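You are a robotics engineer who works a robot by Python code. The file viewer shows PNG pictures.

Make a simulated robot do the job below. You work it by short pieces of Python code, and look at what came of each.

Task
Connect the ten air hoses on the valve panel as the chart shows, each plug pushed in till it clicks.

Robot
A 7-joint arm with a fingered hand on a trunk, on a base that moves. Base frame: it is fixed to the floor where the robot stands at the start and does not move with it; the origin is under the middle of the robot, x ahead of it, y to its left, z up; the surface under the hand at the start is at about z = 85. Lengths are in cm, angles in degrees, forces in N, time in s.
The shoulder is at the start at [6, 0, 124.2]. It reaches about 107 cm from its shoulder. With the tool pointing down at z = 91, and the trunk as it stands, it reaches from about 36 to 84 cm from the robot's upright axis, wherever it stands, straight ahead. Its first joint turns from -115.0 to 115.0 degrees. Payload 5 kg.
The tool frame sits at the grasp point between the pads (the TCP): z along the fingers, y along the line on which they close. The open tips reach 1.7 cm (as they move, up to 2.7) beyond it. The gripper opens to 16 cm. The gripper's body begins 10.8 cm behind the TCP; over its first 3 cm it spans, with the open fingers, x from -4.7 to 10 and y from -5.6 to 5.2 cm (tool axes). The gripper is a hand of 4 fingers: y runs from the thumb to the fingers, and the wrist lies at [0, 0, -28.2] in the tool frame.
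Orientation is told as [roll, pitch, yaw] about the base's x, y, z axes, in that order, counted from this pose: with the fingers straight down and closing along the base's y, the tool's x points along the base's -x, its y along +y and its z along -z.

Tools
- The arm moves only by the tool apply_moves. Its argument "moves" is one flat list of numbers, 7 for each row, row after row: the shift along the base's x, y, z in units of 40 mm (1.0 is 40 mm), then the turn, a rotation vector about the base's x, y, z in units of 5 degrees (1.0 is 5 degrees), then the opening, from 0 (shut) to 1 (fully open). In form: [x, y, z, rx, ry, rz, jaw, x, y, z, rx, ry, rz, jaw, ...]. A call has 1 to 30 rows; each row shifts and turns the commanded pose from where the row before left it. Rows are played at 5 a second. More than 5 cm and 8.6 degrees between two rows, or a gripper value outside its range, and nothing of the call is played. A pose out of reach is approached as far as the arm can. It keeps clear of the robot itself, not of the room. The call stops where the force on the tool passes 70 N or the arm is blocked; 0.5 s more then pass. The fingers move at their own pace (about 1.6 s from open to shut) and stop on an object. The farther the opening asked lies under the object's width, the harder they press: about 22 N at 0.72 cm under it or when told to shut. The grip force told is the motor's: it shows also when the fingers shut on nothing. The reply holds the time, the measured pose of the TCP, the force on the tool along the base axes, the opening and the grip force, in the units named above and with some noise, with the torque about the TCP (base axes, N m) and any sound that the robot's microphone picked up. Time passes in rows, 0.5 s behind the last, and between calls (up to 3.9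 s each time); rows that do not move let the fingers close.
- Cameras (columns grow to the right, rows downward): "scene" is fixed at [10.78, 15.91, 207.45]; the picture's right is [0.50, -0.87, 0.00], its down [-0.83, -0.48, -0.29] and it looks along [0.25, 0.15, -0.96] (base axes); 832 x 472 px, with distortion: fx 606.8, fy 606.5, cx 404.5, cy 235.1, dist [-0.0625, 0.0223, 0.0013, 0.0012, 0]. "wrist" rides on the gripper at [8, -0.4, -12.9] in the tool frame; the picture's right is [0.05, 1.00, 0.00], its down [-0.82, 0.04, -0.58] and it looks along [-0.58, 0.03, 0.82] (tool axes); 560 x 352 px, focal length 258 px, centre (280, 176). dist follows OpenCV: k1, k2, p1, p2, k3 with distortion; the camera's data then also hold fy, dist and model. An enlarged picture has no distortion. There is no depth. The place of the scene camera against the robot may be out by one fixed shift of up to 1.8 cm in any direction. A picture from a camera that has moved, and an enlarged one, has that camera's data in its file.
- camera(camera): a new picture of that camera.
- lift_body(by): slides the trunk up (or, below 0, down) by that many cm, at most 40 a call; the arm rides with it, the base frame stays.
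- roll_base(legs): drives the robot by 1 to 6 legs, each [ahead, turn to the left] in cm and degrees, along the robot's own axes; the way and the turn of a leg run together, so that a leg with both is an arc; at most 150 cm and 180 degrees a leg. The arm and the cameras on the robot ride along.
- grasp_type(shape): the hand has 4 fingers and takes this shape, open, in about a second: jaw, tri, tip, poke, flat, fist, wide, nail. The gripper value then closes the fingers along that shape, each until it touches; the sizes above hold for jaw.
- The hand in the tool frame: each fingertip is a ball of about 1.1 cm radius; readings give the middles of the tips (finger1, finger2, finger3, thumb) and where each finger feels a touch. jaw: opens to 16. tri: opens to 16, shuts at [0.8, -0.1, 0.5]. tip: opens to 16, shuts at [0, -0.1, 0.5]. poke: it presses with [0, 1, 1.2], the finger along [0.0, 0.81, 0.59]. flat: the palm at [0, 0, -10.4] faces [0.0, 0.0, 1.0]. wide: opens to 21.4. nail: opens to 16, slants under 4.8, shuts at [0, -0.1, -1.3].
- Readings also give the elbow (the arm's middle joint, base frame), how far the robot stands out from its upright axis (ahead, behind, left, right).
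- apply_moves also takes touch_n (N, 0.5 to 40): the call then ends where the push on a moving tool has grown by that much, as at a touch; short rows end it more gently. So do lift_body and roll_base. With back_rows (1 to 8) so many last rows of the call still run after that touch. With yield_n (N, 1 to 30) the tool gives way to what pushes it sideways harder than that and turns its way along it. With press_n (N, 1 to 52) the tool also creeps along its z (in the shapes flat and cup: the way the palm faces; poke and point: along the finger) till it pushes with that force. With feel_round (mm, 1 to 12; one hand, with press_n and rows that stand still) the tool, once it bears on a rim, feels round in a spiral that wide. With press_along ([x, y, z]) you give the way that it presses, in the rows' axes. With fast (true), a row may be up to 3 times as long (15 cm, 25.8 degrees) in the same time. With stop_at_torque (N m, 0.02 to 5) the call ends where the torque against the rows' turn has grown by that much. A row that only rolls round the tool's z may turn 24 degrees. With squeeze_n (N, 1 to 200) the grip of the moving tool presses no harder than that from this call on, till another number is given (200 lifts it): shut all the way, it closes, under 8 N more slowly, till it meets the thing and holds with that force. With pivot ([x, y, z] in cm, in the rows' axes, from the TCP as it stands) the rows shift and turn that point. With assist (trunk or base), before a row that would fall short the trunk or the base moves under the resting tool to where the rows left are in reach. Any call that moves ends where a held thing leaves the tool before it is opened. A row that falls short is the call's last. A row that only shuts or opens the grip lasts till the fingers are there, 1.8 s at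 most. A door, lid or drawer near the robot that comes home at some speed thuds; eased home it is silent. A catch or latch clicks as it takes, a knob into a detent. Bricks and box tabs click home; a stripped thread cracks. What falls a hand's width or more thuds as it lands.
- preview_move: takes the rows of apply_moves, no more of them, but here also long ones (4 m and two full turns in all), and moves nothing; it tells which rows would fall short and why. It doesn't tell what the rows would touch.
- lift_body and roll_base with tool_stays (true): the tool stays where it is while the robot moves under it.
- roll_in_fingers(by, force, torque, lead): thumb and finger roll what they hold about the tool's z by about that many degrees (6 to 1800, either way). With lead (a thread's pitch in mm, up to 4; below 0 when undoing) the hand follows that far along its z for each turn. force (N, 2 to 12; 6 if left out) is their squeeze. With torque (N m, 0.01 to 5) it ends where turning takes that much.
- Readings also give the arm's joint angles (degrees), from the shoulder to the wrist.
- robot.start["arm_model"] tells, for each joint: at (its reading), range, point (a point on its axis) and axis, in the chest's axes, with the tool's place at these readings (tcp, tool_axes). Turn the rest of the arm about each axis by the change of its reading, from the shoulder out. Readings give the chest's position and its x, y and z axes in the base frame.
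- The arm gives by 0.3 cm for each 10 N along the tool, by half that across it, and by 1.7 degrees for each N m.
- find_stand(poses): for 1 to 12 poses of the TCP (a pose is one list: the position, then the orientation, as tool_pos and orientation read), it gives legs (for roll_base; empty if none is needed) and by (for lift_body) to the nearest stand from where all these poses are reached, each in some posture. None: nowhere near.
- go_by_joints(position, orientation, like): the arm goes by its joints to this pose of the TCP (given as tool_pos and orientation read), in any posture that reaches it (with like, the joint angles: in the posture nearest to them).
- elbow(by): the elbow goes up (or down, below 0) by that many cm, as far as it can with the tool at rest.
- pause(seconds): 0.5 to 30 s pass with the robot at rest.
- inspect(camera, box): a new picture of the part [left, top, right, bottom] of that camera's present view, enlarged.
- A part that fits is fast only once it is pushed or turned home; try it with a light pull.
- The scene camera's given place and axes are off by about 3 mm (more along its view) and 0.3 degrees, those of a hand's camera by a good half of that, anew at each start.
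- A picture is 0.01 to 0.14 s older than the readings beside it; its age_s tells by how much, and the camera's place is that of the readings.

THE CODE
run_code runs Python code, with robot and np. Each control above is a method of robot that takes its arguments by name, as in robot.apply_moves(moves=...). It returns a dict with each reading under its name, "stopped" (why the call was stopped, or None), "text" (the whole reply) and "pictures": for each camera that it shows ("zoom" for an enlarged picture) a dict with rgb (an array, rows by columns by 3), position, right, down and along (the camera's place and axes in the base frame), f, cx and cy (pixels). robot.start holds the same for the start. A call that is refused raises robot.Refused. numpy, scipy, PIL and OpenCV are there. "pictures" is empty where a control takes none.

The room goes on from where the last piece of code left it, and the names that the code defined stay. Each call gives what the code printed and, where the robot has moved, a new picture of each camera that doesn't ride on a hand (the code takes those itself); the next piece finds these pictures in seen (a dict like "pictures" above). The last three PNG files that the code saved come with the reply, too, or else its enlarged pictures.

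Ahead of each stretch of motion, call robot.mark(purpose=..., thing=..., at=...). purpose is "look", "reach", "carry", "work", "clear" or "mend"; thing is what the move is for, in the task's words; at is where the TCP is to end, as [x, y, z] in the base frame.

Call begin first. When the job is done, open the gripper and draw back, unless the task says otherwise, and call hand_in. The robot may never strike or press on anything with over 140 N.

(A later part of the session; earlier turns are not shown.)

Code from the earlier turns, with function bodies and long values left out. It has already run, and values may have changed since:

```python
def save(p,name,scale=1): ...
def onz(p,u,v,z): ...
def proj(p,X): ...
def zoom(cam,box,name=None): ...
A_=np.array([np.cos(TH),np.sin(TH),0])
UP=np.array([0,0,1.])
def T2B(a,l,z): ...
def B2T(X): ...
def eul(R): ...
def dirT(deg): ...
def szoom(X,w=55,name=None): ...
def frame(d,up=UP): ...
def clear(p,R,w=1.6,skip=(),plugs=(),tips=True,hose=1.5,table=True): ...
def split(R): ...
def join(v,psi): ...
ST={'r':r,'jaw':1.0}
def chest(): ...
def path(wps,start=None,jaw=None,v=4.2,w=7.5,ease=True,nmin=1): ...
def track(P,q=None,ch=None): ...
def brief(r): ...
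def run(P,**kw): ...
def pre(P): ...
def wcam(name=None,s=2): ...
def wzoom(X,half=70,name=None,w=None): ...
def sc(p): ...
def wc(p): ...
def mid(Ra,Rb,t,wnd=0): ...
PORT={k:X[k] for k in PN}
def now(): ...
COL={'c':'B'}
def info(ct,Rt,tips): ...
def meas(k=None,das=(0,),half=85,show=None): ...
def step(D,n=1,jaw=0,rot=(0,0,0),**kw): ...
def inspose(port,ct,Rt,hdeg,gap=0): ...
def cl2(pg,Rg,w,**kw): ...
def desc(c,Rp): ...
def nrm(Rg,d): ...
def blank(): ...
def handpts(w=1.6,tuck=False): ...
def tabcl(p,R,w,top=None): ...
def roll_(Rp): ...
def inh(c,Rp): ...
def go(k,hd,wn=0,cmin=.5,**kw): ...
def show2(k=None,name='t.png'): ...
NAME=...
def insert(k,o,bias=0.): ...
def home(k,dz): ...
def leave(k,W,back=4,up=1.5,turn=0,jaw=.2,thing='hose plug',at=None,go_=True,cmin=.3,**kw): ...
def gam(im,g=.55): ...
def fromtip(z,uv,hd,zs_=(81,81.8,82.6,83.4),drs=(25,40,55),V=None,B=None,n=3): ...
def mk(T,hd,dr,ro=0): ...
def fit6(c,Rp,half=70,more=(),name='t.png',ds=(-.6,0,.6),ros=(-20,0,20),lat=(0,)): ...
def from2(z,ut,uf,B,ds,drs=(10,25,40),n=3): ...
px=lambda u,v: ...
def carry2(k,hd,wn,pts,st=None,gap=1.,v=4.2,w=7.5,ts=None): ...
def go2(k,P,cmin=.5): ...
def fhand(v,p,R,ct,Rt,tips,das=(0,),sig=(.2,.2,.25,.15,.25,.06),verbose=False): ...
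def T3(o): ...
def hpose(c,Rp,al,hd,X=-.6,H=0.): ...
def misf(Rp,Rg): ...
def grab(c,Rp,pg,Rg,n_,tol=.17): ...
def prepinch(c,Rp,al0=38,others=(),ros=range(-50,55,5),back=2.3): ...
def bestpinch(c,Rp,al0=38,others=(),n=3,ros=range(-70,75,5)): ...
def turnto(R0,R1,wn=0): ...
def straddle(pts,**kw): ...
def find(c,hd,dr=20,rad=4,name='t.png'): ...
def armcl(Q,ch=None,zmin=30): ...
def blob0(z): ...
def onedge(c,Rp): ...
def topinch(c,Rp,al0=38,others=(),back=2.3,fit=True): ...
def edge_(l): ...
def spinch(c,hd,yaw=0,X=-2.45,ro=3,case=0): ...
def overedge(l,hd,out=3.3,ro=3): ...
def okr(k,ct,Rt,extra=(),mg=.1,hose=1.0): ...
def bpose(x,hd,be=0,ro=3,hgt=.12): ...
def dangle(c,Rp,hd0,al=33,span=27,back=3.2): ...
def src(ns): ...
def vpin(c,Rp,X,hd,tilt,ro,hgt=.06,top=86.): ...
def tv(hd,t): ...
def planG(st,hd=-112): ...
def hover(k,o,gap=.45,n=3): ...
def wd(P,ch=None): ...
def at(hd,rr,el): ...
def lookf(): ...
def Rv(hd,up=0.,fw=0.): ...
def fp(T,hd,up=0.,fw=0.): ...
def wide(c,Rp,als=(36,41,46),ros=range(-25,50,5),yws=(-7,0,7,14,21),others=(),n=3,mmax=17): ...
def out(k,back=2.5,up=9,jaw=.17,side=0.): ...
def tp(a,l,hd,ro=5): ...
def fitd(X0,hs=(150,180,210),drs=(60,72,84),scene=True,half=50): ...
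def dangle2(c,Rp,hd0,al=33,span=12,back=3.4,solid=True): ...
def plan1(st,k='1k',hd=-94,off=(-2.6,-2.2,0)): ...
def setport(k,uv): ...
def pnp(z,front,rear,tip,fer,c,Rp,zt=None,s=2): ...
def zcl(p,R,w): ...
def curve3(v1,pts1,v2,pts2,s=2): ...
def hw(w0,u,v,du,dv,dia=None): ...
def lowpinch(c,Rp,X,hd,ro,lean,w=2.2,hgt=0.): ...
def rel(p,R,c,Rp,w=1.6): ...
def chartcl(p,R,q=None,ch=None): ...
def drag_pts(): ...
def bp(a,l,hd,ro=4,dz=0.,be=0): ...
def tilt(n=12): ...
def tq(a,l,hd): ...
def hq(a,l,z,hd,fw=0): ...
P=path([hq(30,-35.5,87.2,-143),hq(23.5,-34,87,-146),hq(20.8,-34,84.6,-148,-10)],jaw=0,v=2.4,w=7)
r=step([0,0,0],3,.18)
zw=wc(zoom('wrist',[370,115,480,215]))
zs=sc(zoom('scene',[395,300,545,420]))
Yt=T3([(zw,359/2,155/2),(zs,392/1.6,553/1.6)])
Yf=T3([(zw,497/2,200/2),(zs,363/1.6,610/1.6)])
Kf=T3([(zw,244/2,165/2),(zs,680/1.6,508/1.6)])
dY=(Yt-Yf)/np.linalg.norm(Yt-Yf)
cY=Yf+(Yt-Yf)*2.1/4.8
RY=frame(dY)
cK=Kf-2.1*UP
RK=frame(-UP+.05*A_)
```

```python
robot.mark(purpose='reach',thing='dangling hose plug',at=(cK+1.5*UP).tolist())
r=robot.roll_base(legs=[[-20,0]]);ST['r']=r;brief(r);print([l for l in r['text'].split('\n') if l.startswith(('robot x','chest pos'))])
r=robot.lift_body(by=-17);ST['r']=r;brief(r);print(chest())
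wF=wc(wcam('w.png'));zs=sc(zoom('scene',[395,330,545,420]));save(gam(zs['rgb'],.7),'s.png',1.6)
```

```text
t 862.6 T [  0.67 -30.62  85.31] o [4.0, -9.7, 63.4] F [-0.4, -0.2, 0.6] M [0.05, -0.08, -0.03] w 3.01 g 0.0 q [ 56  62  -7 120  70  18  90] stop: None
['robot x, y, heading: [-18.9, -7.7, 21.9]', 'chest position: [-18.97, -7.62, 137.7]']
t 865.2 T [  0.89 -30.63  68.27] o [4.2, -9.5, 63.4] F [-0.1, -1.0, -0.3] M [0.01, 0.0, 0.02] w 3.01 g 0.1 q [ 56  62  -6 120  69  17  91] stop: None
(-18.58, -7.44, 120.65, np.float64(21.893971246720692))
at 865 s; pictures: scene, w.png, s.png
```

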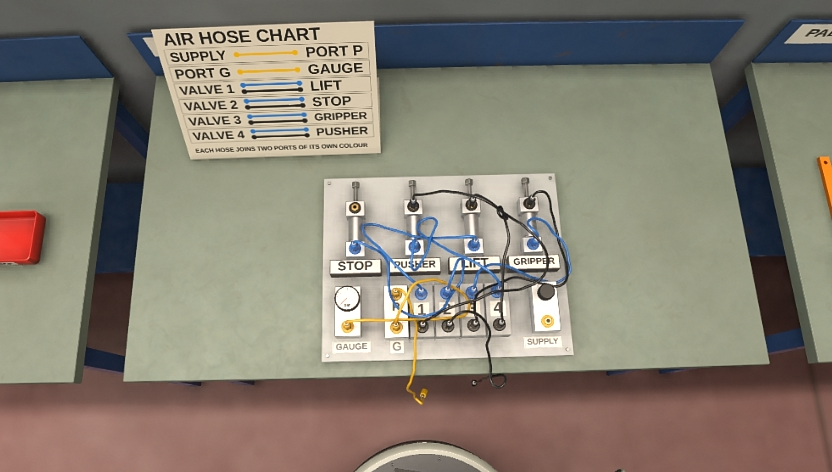

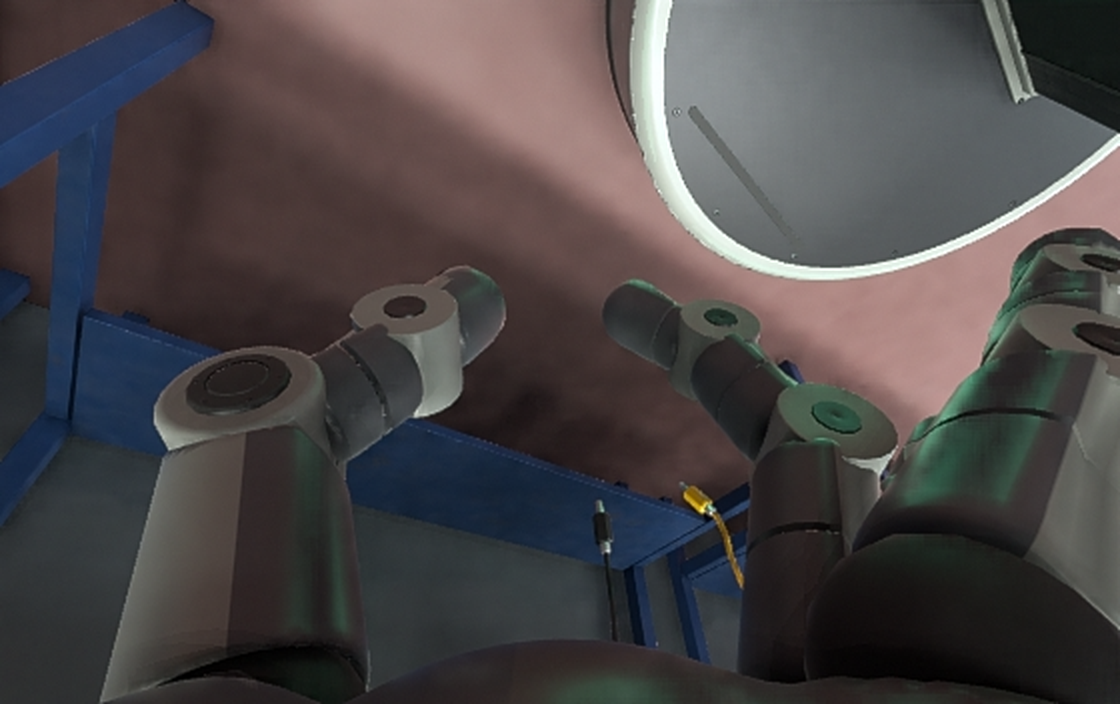

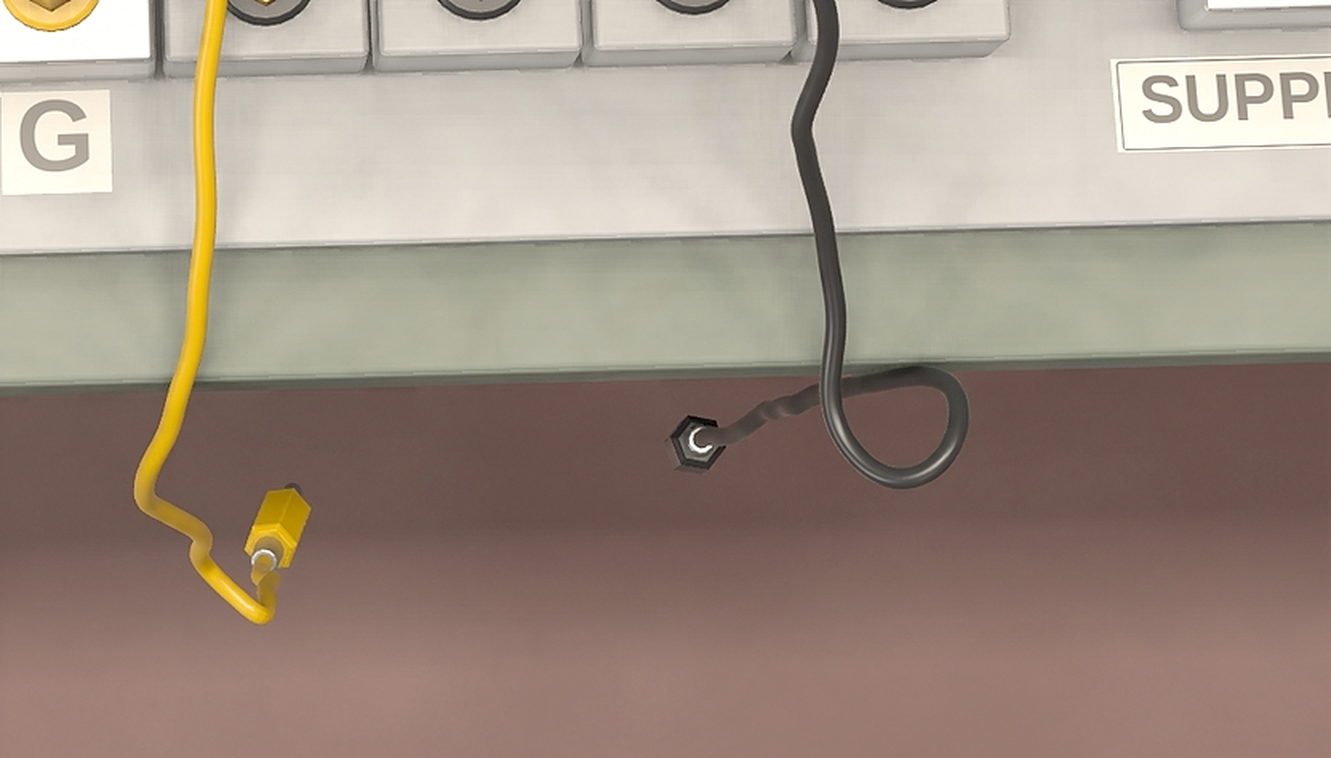

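```python
X1=T3([(wF,604/2,550/2),(zs,704/1.6,438/1.6)])
zs2=sc(zoom('scene',[395,330,545,420]));zw2=wc(zoom('wrist',[270,235,340,290]));save(gam(zw2['rgb'],.5),'w.png',2);save(gam(zs2['rgb'],.7),'s.png',1.6);print(B2T(X1))
COL['c']='K';c,Rp=fitd(X1-2.1*UP,hs=(0,90,180,270),drs=(76,86),half=40)
for h in range(-190,-110,6):
    pg,Rg,n_=hpose(c,Rp,36,h);print(h,round(misf(Rp,Rg)),end=' | ')
```

```text
[24.53 -8.09 60.86]
[24.78 -7.87 58.92] hd -124 droop 88 roll -2 (0.8361581920903954, 3.979393243789673)
-190 22 | -184 28 | -178 26 | -172 20 | -166 14 | -160 8 | -154 2 | -148 4 | -142 10 | -136 16 | -130 22 | -124 28 | -118 26 | -112 20 |
at 865 s; pictures: w.png, s.png, t.png
```

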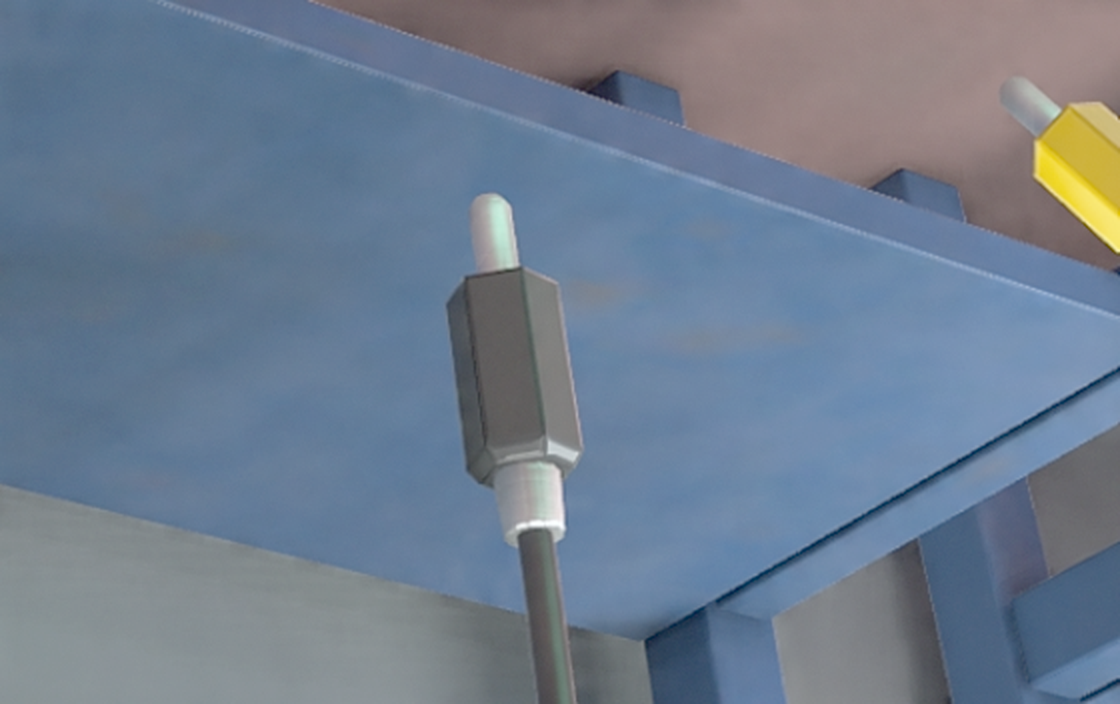

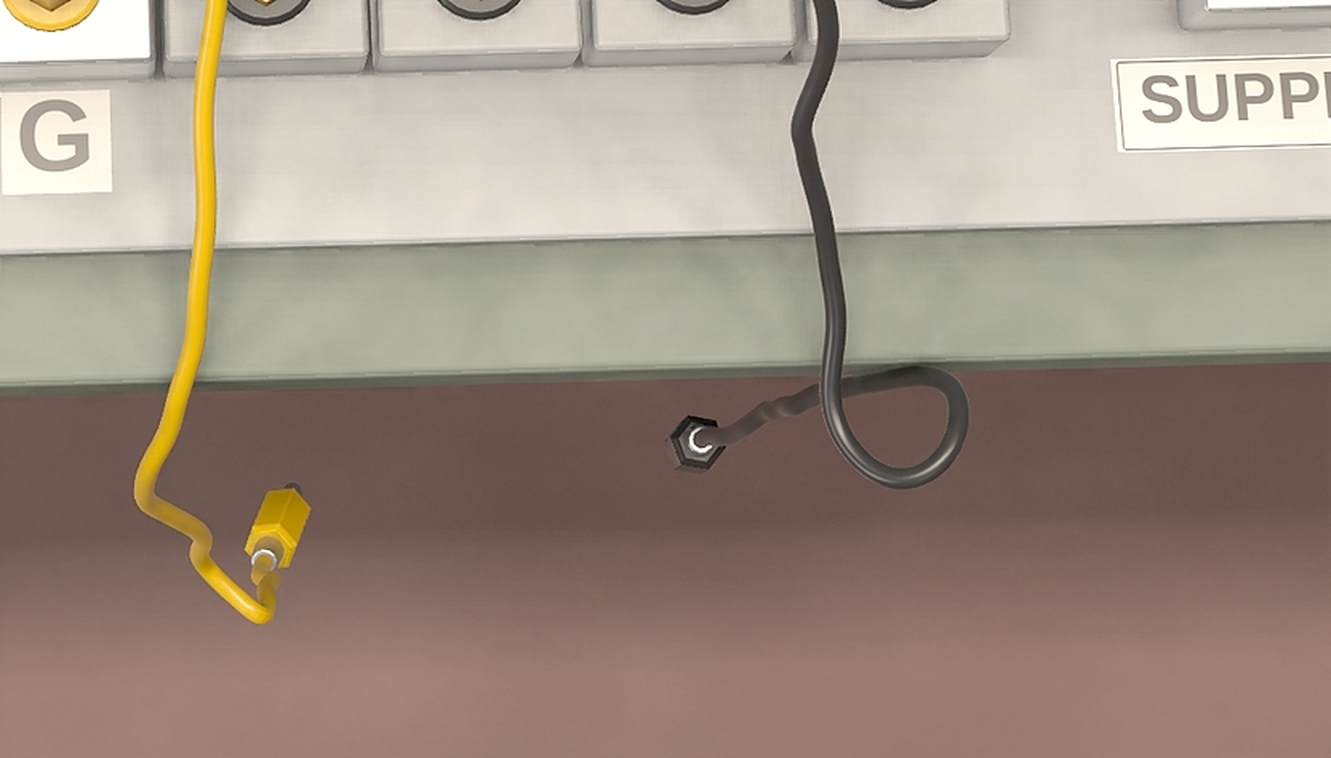

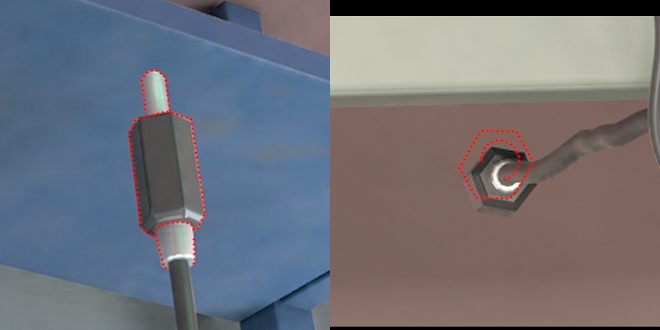

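```python
def curve3z(v1,pts1,s1,v2,pts2,s2,z0,z1):
    p2=np.array(pts2,float)/s2;t=np.linspace(0,len(p2)-1,400);p2=np.c_[np.interp(t,range(len(p2)),p2[:,0]),np.interp(t,range(len(p2)),p2[:,1])];o=[]
    for u,v in pts1:
        zs_=np.arange(z0,z1,.05);X=np.array([onz(v1,u/s1,v/s1,zz) for zz in zs_]);uv=proj(v2,X);d=np.linalg.norm(uv[:,None]-p2[None],axis=2).min(1);i=d.argmin();o.append(X[i]);print(B2T(X[i]).round(1),round(d[i],1),end='; ')
    print();return np.array(o)
sA=sc(zoom('scene',[395,330,545,420]))
YH=curve3z(zw,[(540,225),(590,290),(660,362),(730,425),(803,485),(793,540),(835,650)],2,sA,[(264,560),(262,575),(268,595),(263,618),(235,597),(200,555),(200,540),(175,517),(147,500),(145,480),(170,420),(190,360)],1.6,50,85)
YH=np.r_[[Yf],YH];YH=np.concatenate([np.linspace(a_,b_,8) for a_,b_ in zip(YH[:-1],YH[1:])])
c=X1+2.1*Rp[:,0]
def ycl(p,R,w):
    H=handpts(w);X=p+H[:,:3]@R.T;d=np.linalg.norm(X[:,None]-YH[None],axis=2).min(1)-H[:,3]-.24;i=d.argmin();return round(float(d[i]),1),H[i,:3].round().tolist()
for h in (-152,-146,-140,-134):
    pg,Rg,n_=hpose(c,Rp,36,h);print(h,round(misf(Rp,Rg)),ycl(pg,Rg,2.5),B2T(pg-28.2*Rg[:,2]).round(1),B2T(pg+Rg@[-3,12.4,-1.45]).round(1))
blank()
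```

```text
[21.5  6.2 55.6] 0.4; [21.1  4.6 59.9] 0.1; [21.   6.  62.1] 0.0; [20.3  4.6 65.9] 0.1; [20.   5.3 68. ] 0.3; [21.   6.3 68.5] 0.5; [21.8  6.8 71.2] 0.6; 
-152 0 (1.0, [-3.0, 12.0, -1.0]) [ 10.  -15.2  83.1] [19.8  3.7 62.4]
-146 6 (2.1, [-3.0, 12.0, -1.0]) [ 10.9 -16.7  83.1] [18.6  3.1 62.5]
-140 12 (3.3, [-3.0, 12.0, -1.0]) [ 12.  -18.1  83.1] [17.5  2.4 62.5]
-134 18 (4.5, [-3.0, 12.0, -1.0]) [ 13.2 -19.4  83.2] [16.4  1.6 62.5]
at 865 s; pictures: t.png
```

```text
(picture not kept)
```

```python
pg,Rg,n_=hpose(c,Rp,36,-148);p0,R0=now()
P=path([(pg+12*n_+2.5*UP+T2B(0,-3,0),mid(R0,Rg,.7),.18),(pg+3.4*n_,Rg,.18)],v=3.5);t=pre(P+[(pg,Rg,.15)]);print(t,min(ycl(a,b,2.9)[0] for a,b,j in P))
if t.startswith('every'):
    robot.mark(purpose='reach',thing='dangling hose plug',at=pg.tolist());run(P);c,Rp=fit6(c,Rp,name=None,lat=(-.3,0,.3),more=[szoom(c,20)])
    hd=min(range(-150,-139,2),key=lambda h:misf(Rp,hpose(c,Rp,36,h)[1]));pg,Rg,n_=hpose(c,Rp,36,hd);print(hd,misf(Rp,Rg),ycl(pg,Rg,2.5))
    r=run(path([(pg+1.7*n_,Rg,.17),(pg,Rg,.15)],v=1.4));p,R=now();ST['ct'],ST['Rt']=R.T@(c-p),R.T@Rp;print('pred',info(ST['ct'],ST['Rt'],r['fingertips']))
    meas();show2();z=wc(wzoom(c,70));save(gam(z['rgb'],.45),'w.png',2);zs=szoom(c,20);save(gam(zs['rgb'],.6),'s.png',1)
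```

```text
every row is in reach 4.8
t 867.7 T [21.23 -9.8  59.67] o [-1.3, -34.0, 64.1] F [0.0, 0.2, -0.1] M [-0.01, -0.02, -0.02] w 3.02 g 0.1 q [ 46  84   9 116 120  39  38] stop: None
   | joints allow a turn about the tool's z of: [190.0, -250.0]
plug [24.42 -8.07 59.19] hd -48 droop 89 roll 19 q 0.54 s 2.3 2nd [24.37 -8.08 59.22]
-150 7.109035628825161 (1.2, [-3.0, 12.0, -1.0])
t 868.9 T [24.11 -8.16 60.23] o [-0.3, -36.2, 61.6] F [0.9, -0.6, 1.0] M [0.0, 0.01, 0.03] w 2.47 g 0.0 q [ 45  84  12 116 122  40  39] stop: None
   | joints allow a turn about the tool's z of: [190.0, -250.0]
pred c [ 0.38 -0.14  1.07] alpha 36.1 side -0.3 pinch X -0.69 H 0.01
c [ 0.37 -0.19  1.15] alpha 37.1 side 0.0 pinch X -0.74 H 0.08 q 0.80 tilt 1.0
at 869 s; pictures: scene, t.png, w.png, s.png
```

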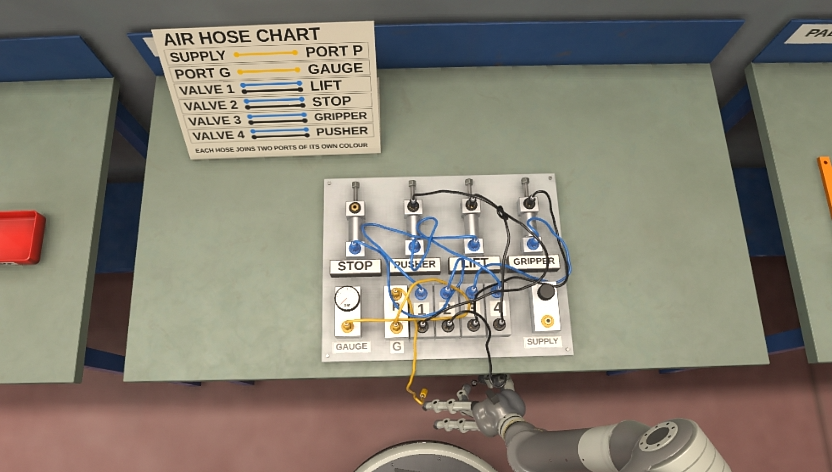

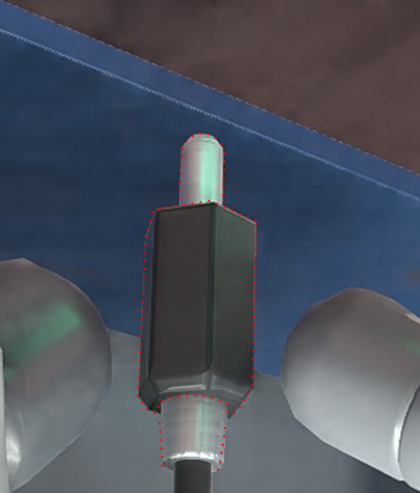

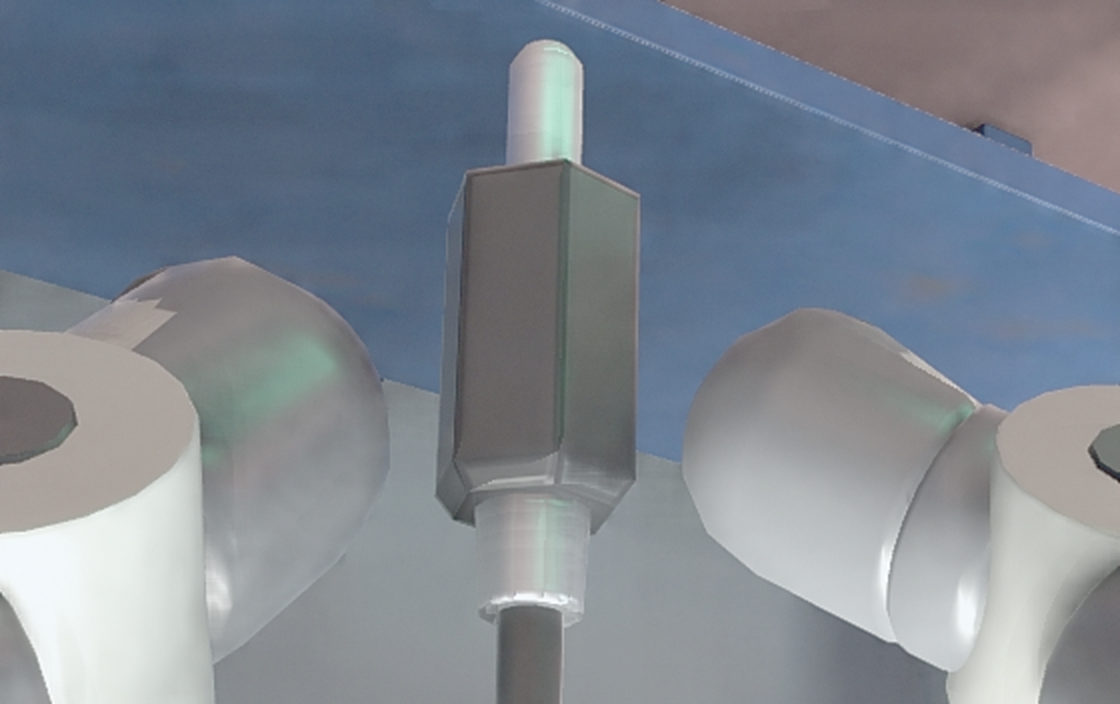

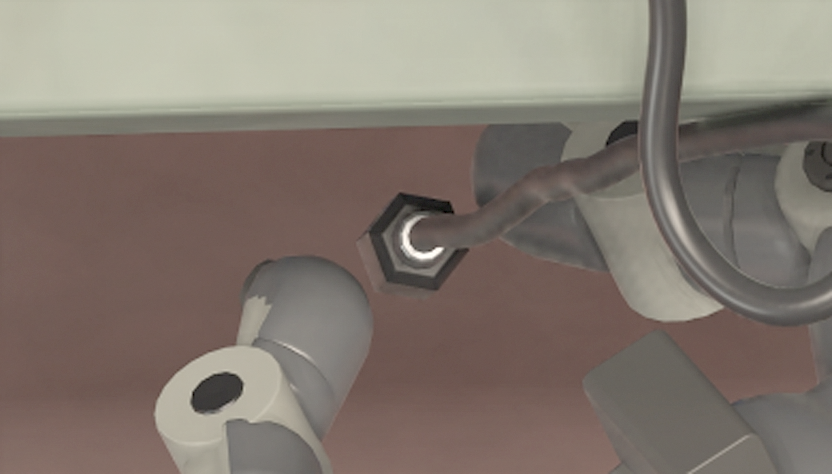

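```python
r=step([0,0,0],1,0,squeeze_n=22);brief(r);meas();show2();z=wc(wzoom(c,70));save(gam(z['rgb'],.45),'w.png',2);zs=szoom(c,20);save(gam(zs['rgb'],.6),'s.png',1);print(r['fingertips'])
```

```text
t 870.0 T [24.1  -8.16 60.18] o [-0.3, -36.2, 61.6] F [0.3, -0.7, 0.1] M [0.04, -0.01, 0.01] w 1.13 g 22.0 q [ 45  85  12 116 122  40  39] stop: None
   | mean force: [0.06, 0.06, 0.02]
   | touch: [-, [0.1, 0.65, 0.55], -, [-0.08, -0.76, 0.37]]
   | joints allow a turn about the tool's z of: [190.0, -250.0]
c [ 0.33 -0.21  1.06] alpha 37.5 side -0.6 pinch X -0.69 H 0.08 q 0.83 tilt 1.6 
[[2.99, 11.64, -0.87], [-0.01, 1.37, 0.61], [-3.06, 11.61, -0.82], [-0.03, -1.83, 0.31]]
at 870 s; pictures: scene, t.png, w.png, s.png
```

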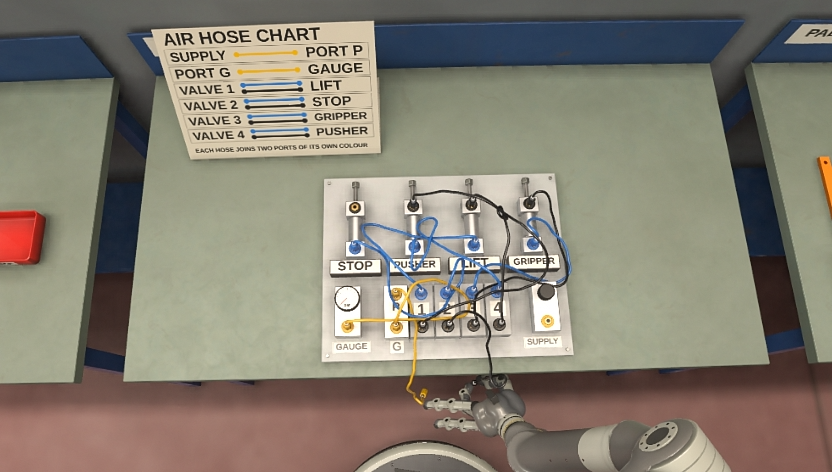

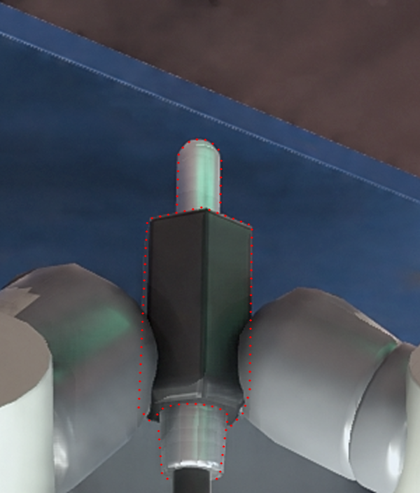

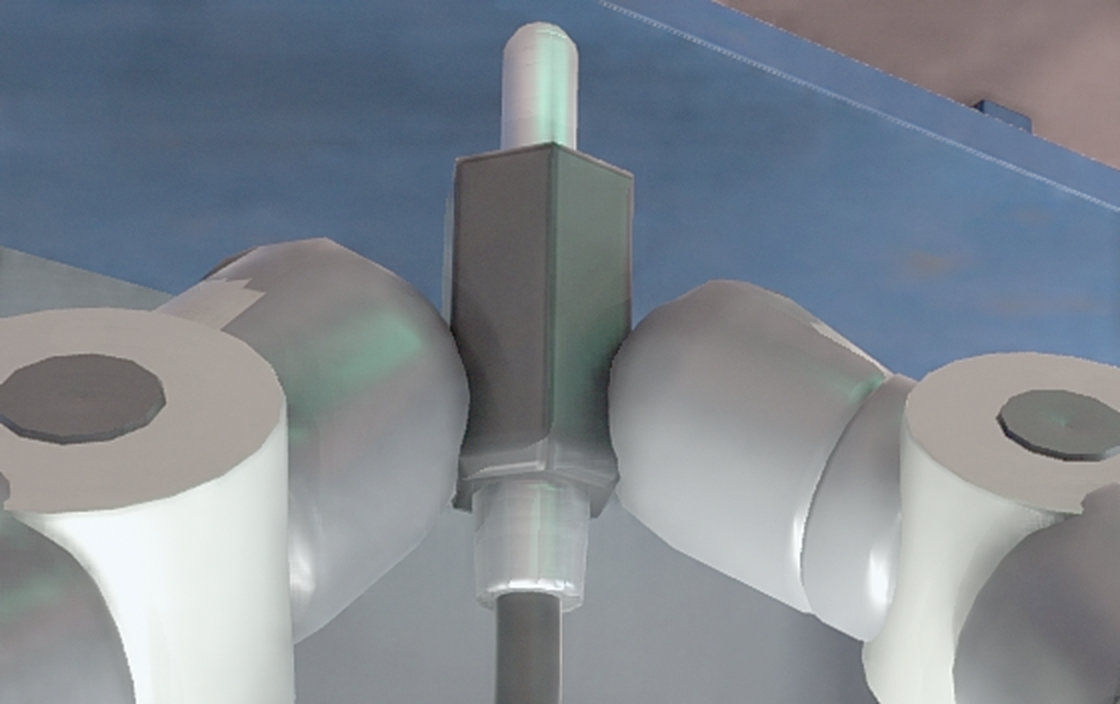

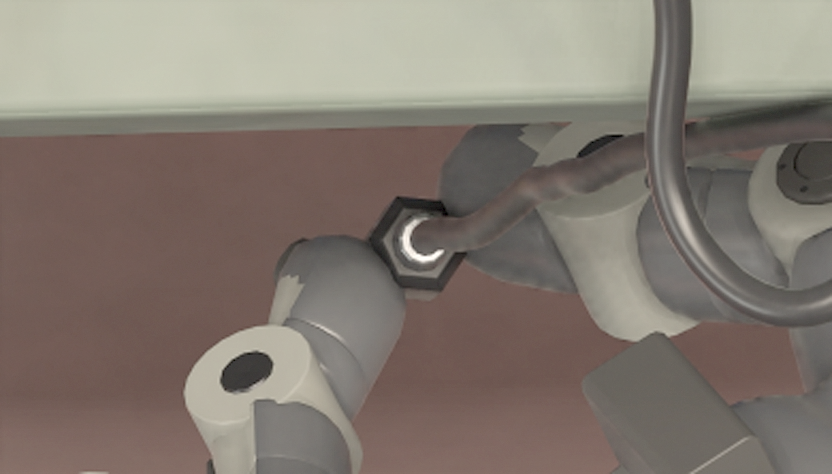

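```python
p,R=now();n_=nrm(R,-UP) if False else dirT(-150)
robot.mark(purpose='reach',thing='dangling hose plug',at=(p-.2*n_).tolist())
step([0,0,0],1,.125);step(-.2*n_-.12*UP,1,.125,rot=(0,0,-4));r=step([0,0,0],1,0,squeeze_n=22);brief(r);print(r['fingertips'])
meas();show2();z=wc(wzoom(c,70));save(gam(z['rgb'],.45),'w.png',2);zs=szoom(c,20);save(gam(zs['rgb'],.6),'s.png',1)
```

```text
t 873.3 T [24.21 -8.11 60.05] o [-0.3, -36.2, 57.3] F [0.8, 0.2, -0.2] M [-0.01, -0.03, 0.02] w 1.23 g 21.9 q [ 44  85  11 116 127  43  37] stop: None
   | mean force: [0.05, -0.18, -0.27]
   | touch: [-, [0.0, 0.7, 0.49], -, [-0.06, -0.68, 0.45]]
   | joints allow a turn about the tool's z of: [190.0, -260.0]
[[2.93, 11.21, -0.51], [-0.06, 1.39, 0.54], [-3.01, 11.16, -0.5], [-0.03, -1.72, 0.24]]
c [ 0.42 -0.16  0.84] alpha 38.1 side -1.8 pinch X -0.64 H -0.09 q 0.90 tilt 2.8
at 875 s; pictures: scene, t.png, w.png, s.png
```

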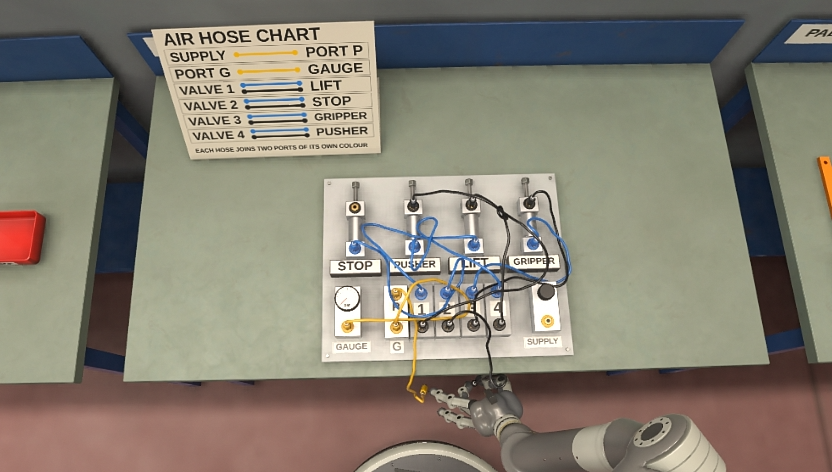

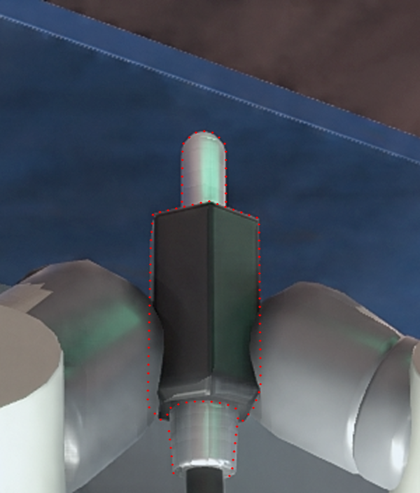

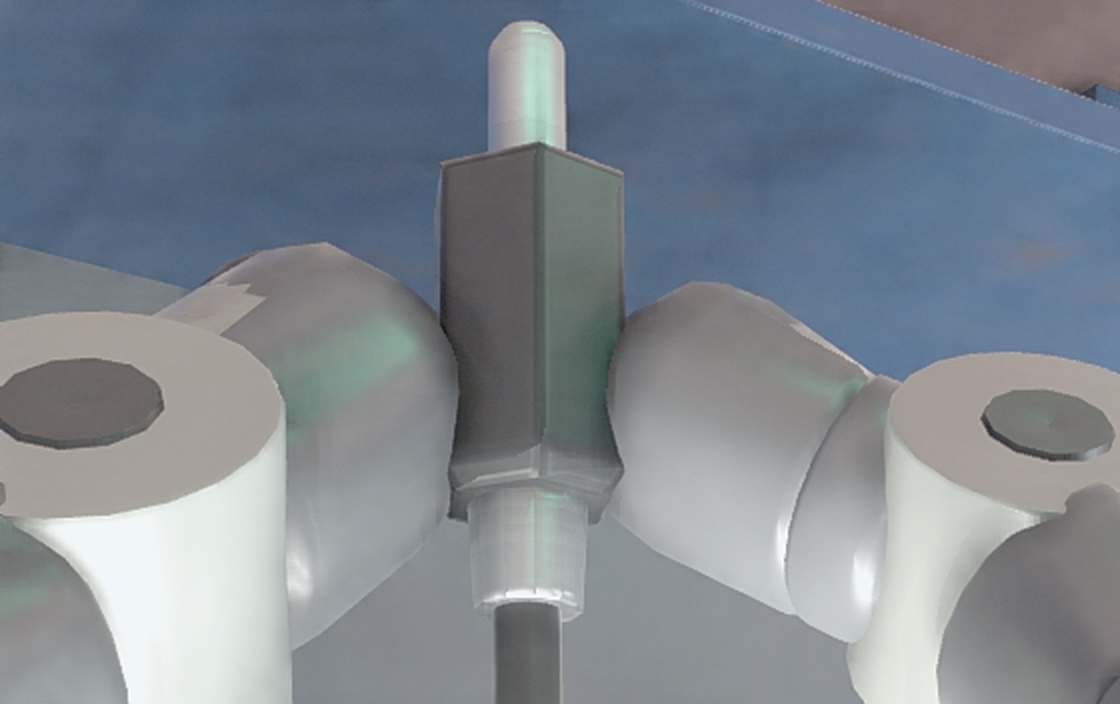

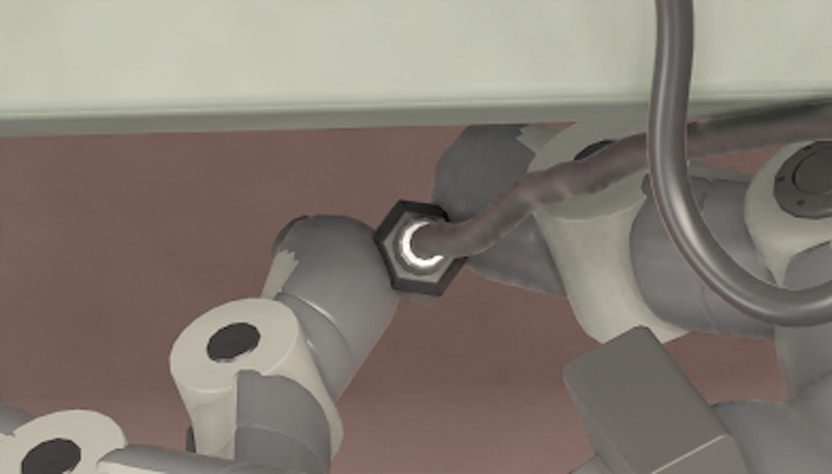

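```python
p0,R0=now();ct,Rt=ST['ct'],ST['Rt'];print(okr('STk',ct,Rt))
def planST(hd,gap=1.1):
    pi,Ri=inspose('STk',ct,Rt,hd,gap);f=turnto(R0,Ri,0)
    g=lambda t,h,al=36: (lambda v,q:join(tv(h,al),q))(*split(f(t)))
    h=lambda t: -154+((hd+154+180)%360-180)*t
    W=[(T2B(20,-12.5,62.5),R0,0),(T2B(15,-21,77),g(0,-150,33),0),(T2B(16,-21,97),g(0,-145,28),0),(T2B(23,-12,115),g(.1,h(.1),26),0),(T2B(34,2,122),g(.4,h(.4),28),0),(T2B(48,13,116),g(.8,h(.8),32),0),(pi+T2B(-.3,.5,8),Ri,0),(pi,Ri,0)]
    return path(W,start=(p0,R0),jaw=0,v=4.4,w=8)
for hd in (135,150,165,-170):
    P=planST(hd);Q,e,m=track(P);print(hd,len(P),pre(P),min(wd(P)),round(e,1),m.round(),Q[-1].round(),clear(*inspose('STk',ct,Rt,hd,-1.45),2.2,skip=['STk'],hose=2.5)[:2])
blank()
```

```text
-180..-140 -60..-55 -45..-45 115..175
turn -74
135 32 would fall short: row 22, 23, 24, 25, 26, 27, 28, 29, 30 (row 22: joint 6, 7 at its end (1 is at the shoulder); short by 2.4 cm and 4.0 degrees; another posture of the arm reaches the last pose; with assist the robot looks for a place from which the rows are in reach) 36 8.7 [  1.   1.  60.   7.  -0. 101.   0.] [-42.  50. -19.  88. 163. -25. 171.] [(-0.0, 'STb', [0, -6, -6]), (0.9, 'box9', [1, -3, 2])]
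turn -59
150 32 would fall short: row 23, 24, 25, 26, 27, 28, 29, 30 (row 23: the arm would meet the robot's body; short by 4.3 cm and 5.0 degrees; another posture of the arm reaches the last pose; with assist the robot looks for a place from which the rows are in reach) 36 7.6 [  3.   1.  61.  10.  -1. 100.  -0.] [-49.  52. -26.  88. 163. -23. 171.] [(0.9, 'box9', [1, -3, 2]), (1.0, 'STb', [0, -5, -7])]
turn -44
165 32 would fall short: row 23, 24, 25, 26, 27, 28, 29, 30 (row 23: the arm would meet the robot's body; short by 1.7 cm and 2.0 degrees; another posture of the arm reaches the last pose; with assist the robot looks for a place from which the rows are in reach) 36 9.6 [16.  1. 73. 10.  1. 99.  1.] [-47.  49. -23.  93. 150. -14. 168.] [(0.9, 'box9', [1, -3, 2]), (2.0, 'box8', [0, -2, 0])]
turn -19
-170 32 would fall short: row 25, 26, 27, 28, 29, 30 (row 25: the arm would meet the robot's body; short by 3.6 cm and 2.0 degrees; another posture of the arm reaches the last pose; with assist the robot looks for a place from which the rows are in reach) 36 21.3 [ 1.  1.  1. 10. 35. 97.  0.] [111. -17. 132. 131. 123.  13. 154.] [(0.9, 'box9', [1, -3, 2]), (1.8, 'STb', [3, 4, -10])]
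at 875 s; pictures: scene, t.png
```

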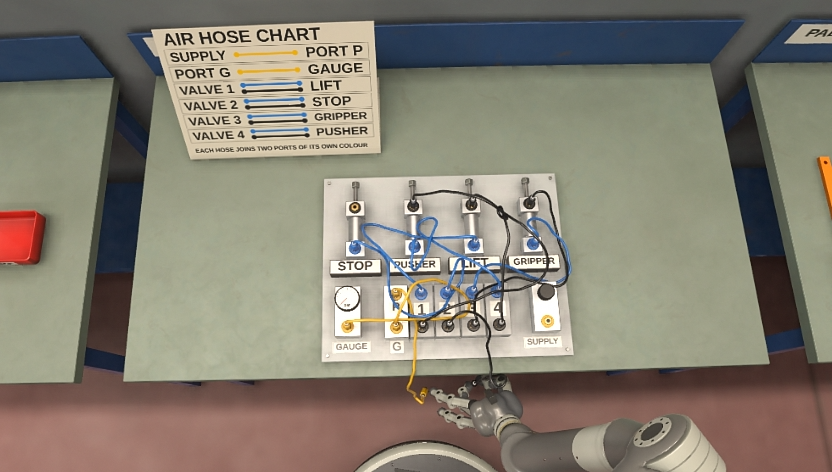

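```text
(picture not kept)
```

```python
q0=split(R0)[1];G=lambda h,al: join(tv(h,al),q0+(h+154))
P=path([(T2B(20,-12.5,62.5),R0,0),(T2B(16,-20,74),G(-145,32),0)],jaw=0,v=3.5);t=pre(P);print(t,[round(float(tabcl(a,b,1.)),1) for a,b,j in P],[ycl(a,b,1.)[0] for a,b,j in P])
if t.startswith('every'):
    robot.mark(purpose='carry',thing='hose plug to port '+NAME['STk'],at=(PORT['STk']+3*UP).tolist());r=run(P)
    r=robot.lift_body(by=17);ST['r']=r;brief(r);meas();wcam('w.png');blank()
    p1,R1=now();pi,Ri=inspose('STk',ST['ct'],ST['Rt'],150,1.1)
    W=[(T2B(21,-23,109),G(-122,27),0),(T2B(33,-20,120),G(-82,20),0),(T2B(44,-10,123.5),G(-35,15),0),(T2B(49,2,122.5),G(20,15),0),(T2B(53.5,12,117),G(80,24),0),(pi+T2B(-.5,0,8),G(138,36),0),(pi,Ri,0)]
    P=path(W,jaw=0,v=4.4,w=8.3);Q,e,m=track(P);print(len(P),pre(P),max(wd(P)),min(wd(P)),round(e,1),m.round(),Q[-1].round(),min(chartcl(a,b)[0] for a,b,j in P),[cl2(a,b,1.)[0][0] for a,b,j in P[-6:]])
```

```text
every row is in reach [-1.4, -0.4, 1.3, 2.9, 4.1, 5.1, 5.8, 6.2, 6.3] [0.6, 1.7, 3.9, 6.2, 8.8, 11.4, 13.9, 16.5, 17.6]
t 877.4 T [ 16.01 -20.01  74.15] o [0.2, -31.5, 66.2] F [0.3, -0.4, 0.0] M [0.01, -0.02, 0.01] w 1.18 g 22.3 q [ 62  59  10 127  81  26  75] stop: None
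   | touch: [-, [0.0, 0.74, 0.45], -, [0.07, -0.64, 0.43]]
   | joints allow a turn about the tool's z of: [100.0, -360.0]
t 880.0 T [ 15.9  -19.93  91.13] o [0.2, -31.5, 66.3] F [-0.5, 0.3, 0.5] M [-0.08, 0.01, 0.02] w 1.18 g 21.9 q [ 62  59  11 126  81  25  75] stop: None
   | touch: [-, [-0.07, 0.61, 0.5], -, [-0.04, -0.64, 0.34]]
c [ 0.4  -0.14  0.87] alpha 38.7 side -1.8 pinch X -0.65 H -0.05 q 0.87 tilt 7.2 
40 every row is in reach 73 42 0.0 [ 54.  50. 133.  20.  85.  63.  63.] [-37.  70.  -6.  78. -79.  32.  25.] 11.1 [2.4, 2.5, 2.9, 3.7, 4.3, 2.8]
at 880 s; pictures: scene, w.png, t.png
```

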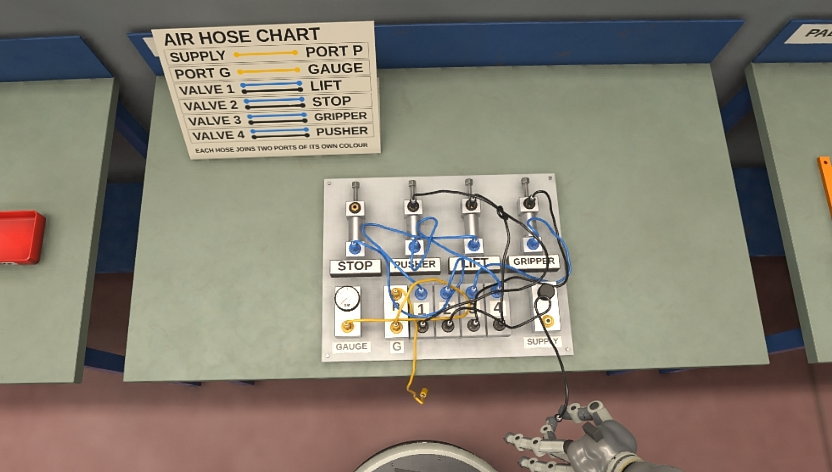

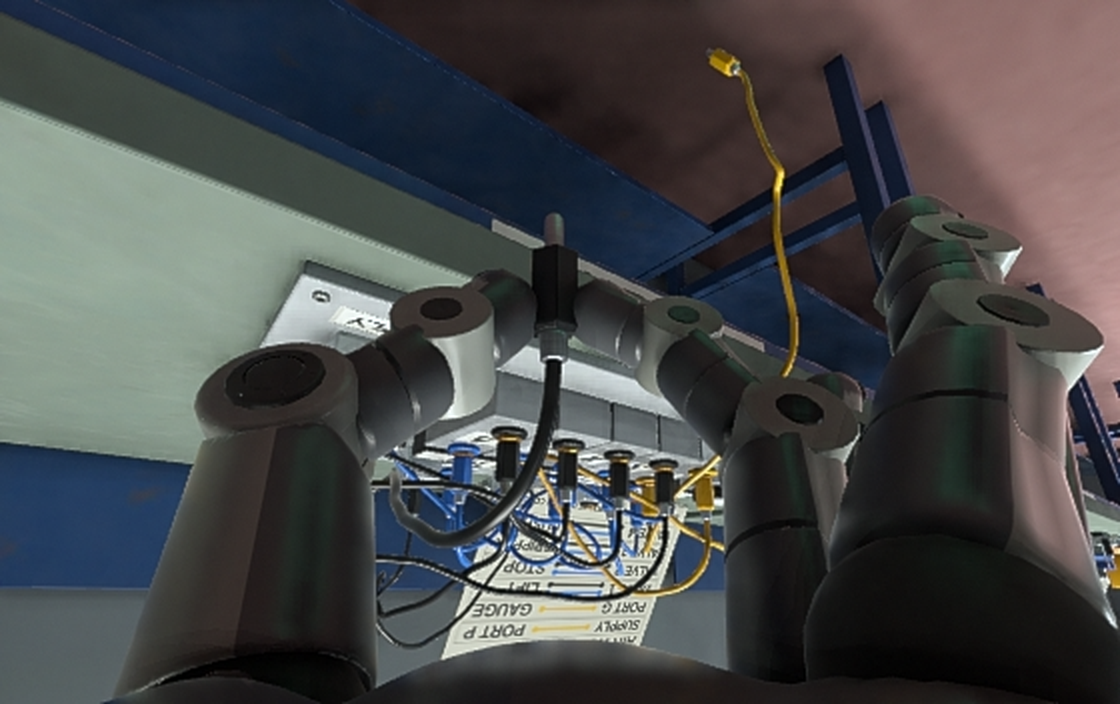

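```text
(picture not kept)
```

```python
zs=sc(zoom('scene',[440,270,590,355]));save(gam(zs['rgb'],.7),'s.png',1.6)
```

```text
at 880 s; pictures: s.png
```

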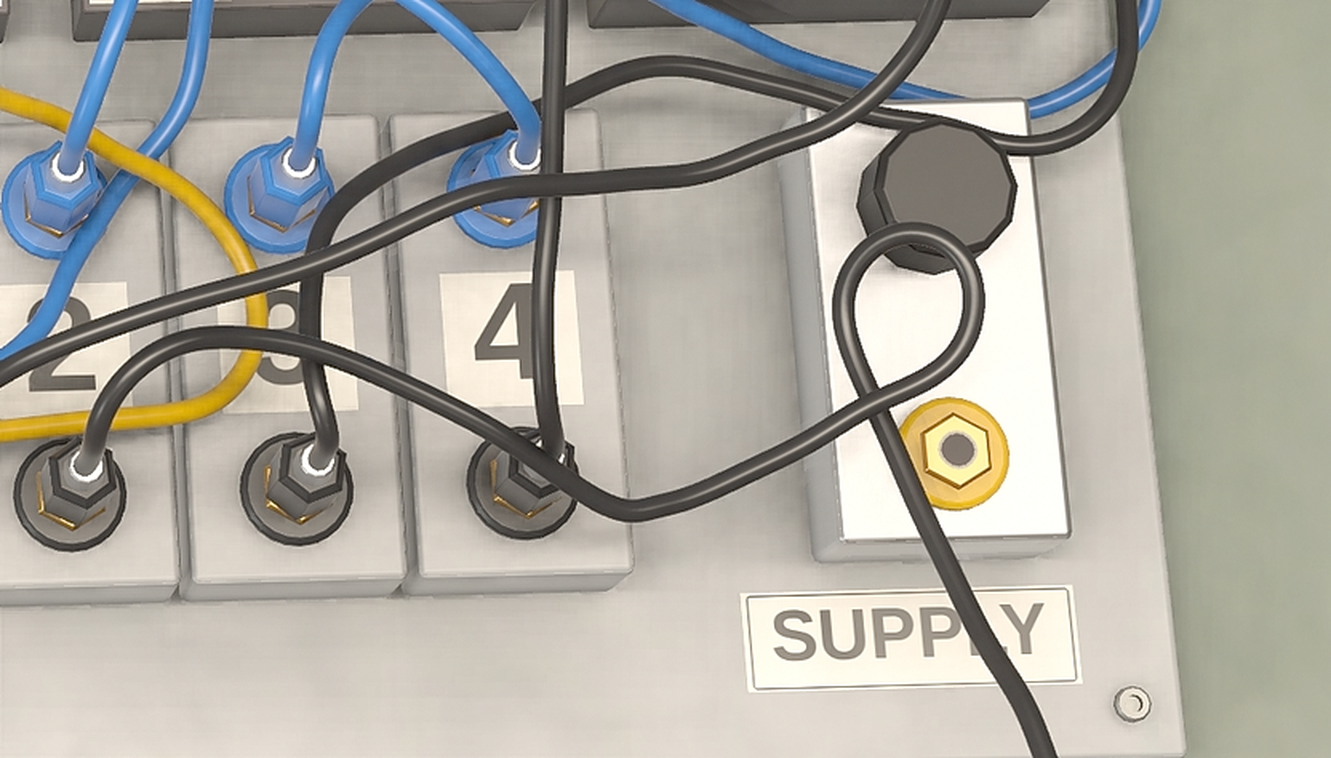

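```python
print(len(P), now())
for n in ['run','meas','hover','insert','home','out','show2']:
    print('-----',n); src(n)
```

```text
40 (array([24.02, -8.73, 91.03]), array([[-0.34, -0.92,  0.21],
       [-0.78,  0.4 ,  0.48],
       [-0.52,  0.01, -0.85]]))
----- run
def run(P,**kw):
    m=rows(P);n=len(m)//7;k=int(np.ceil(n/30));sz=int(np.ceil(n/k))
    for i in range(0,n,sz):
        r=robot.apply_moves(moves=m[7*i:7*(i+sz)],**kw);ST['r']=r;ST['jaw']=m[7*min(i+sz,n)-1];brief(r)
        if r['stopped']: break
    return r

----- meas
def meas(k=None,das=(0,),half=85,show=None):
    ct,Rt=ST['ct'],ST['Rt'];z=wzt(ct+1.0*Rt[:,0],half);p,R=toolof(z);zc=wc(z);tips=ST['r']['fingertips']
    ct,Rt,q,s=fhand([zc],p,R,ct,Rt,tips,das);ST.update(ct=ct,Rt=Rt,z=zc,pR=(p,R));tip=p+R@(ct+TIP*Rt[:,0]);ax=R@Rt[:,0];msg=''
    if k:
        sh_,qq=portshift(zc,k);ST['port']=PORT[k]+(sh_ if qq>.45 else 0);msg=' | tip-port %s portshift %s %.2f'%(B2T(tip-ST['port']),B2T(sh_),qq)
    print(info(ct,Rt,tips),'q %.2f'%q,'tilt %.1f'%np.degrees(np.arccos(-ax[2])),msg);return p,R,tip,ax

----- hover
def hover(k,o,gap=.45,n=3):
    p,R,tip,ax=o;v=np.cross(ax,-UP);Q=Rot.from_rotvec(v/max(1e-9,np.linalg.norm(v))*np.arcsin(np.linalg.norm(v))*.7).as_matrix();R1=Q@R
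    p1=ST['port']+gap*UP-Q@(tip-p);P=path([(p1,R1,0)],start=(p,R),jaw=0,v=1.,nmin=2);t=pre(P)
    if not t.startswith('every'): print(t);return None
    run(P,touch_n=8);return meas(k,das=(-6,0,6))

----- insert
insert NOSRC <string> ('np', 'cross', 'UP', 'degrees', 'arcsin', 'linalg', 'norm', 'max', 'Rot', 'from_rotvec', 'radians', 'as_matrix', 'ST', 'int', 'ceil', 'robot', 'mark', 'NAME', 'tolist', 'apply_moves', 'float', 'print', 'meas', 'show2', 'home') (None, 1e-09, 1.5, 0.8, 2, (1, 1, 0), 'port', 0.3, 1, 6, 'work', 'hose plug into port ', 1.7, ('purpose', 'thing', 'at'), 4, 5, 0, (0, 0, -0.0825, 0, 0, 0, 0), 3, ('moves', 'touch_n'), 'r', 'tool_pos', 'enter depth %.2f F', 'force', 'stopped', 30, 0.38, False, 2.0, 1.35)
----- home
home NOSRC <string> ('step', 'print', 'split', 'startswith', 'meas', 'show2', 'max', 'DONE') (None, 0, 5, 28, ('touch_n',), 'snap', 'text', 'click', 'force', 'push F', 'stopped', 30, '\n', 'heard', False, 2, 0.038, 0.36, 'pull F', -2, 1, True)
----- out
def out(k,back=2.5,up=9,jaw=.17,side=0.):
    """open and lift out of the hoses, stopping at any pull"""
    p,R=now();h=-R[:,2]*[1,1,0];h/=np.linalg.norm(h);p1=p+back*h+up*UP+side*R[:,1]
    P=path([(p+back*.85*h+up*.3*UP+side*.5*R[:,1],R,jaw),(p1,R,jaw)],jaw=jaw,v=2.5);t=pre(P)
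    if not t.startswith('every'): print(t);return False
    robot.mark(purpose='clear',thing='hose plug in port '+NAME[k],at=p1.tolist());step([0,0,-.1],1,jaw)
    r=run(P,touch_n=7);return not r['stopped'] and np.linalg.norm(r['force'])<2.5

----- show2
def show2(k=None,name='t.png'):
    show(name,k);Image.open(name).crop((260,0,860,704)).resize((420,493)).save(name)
at 880 s; pictures: none, as the robot has not moved
```

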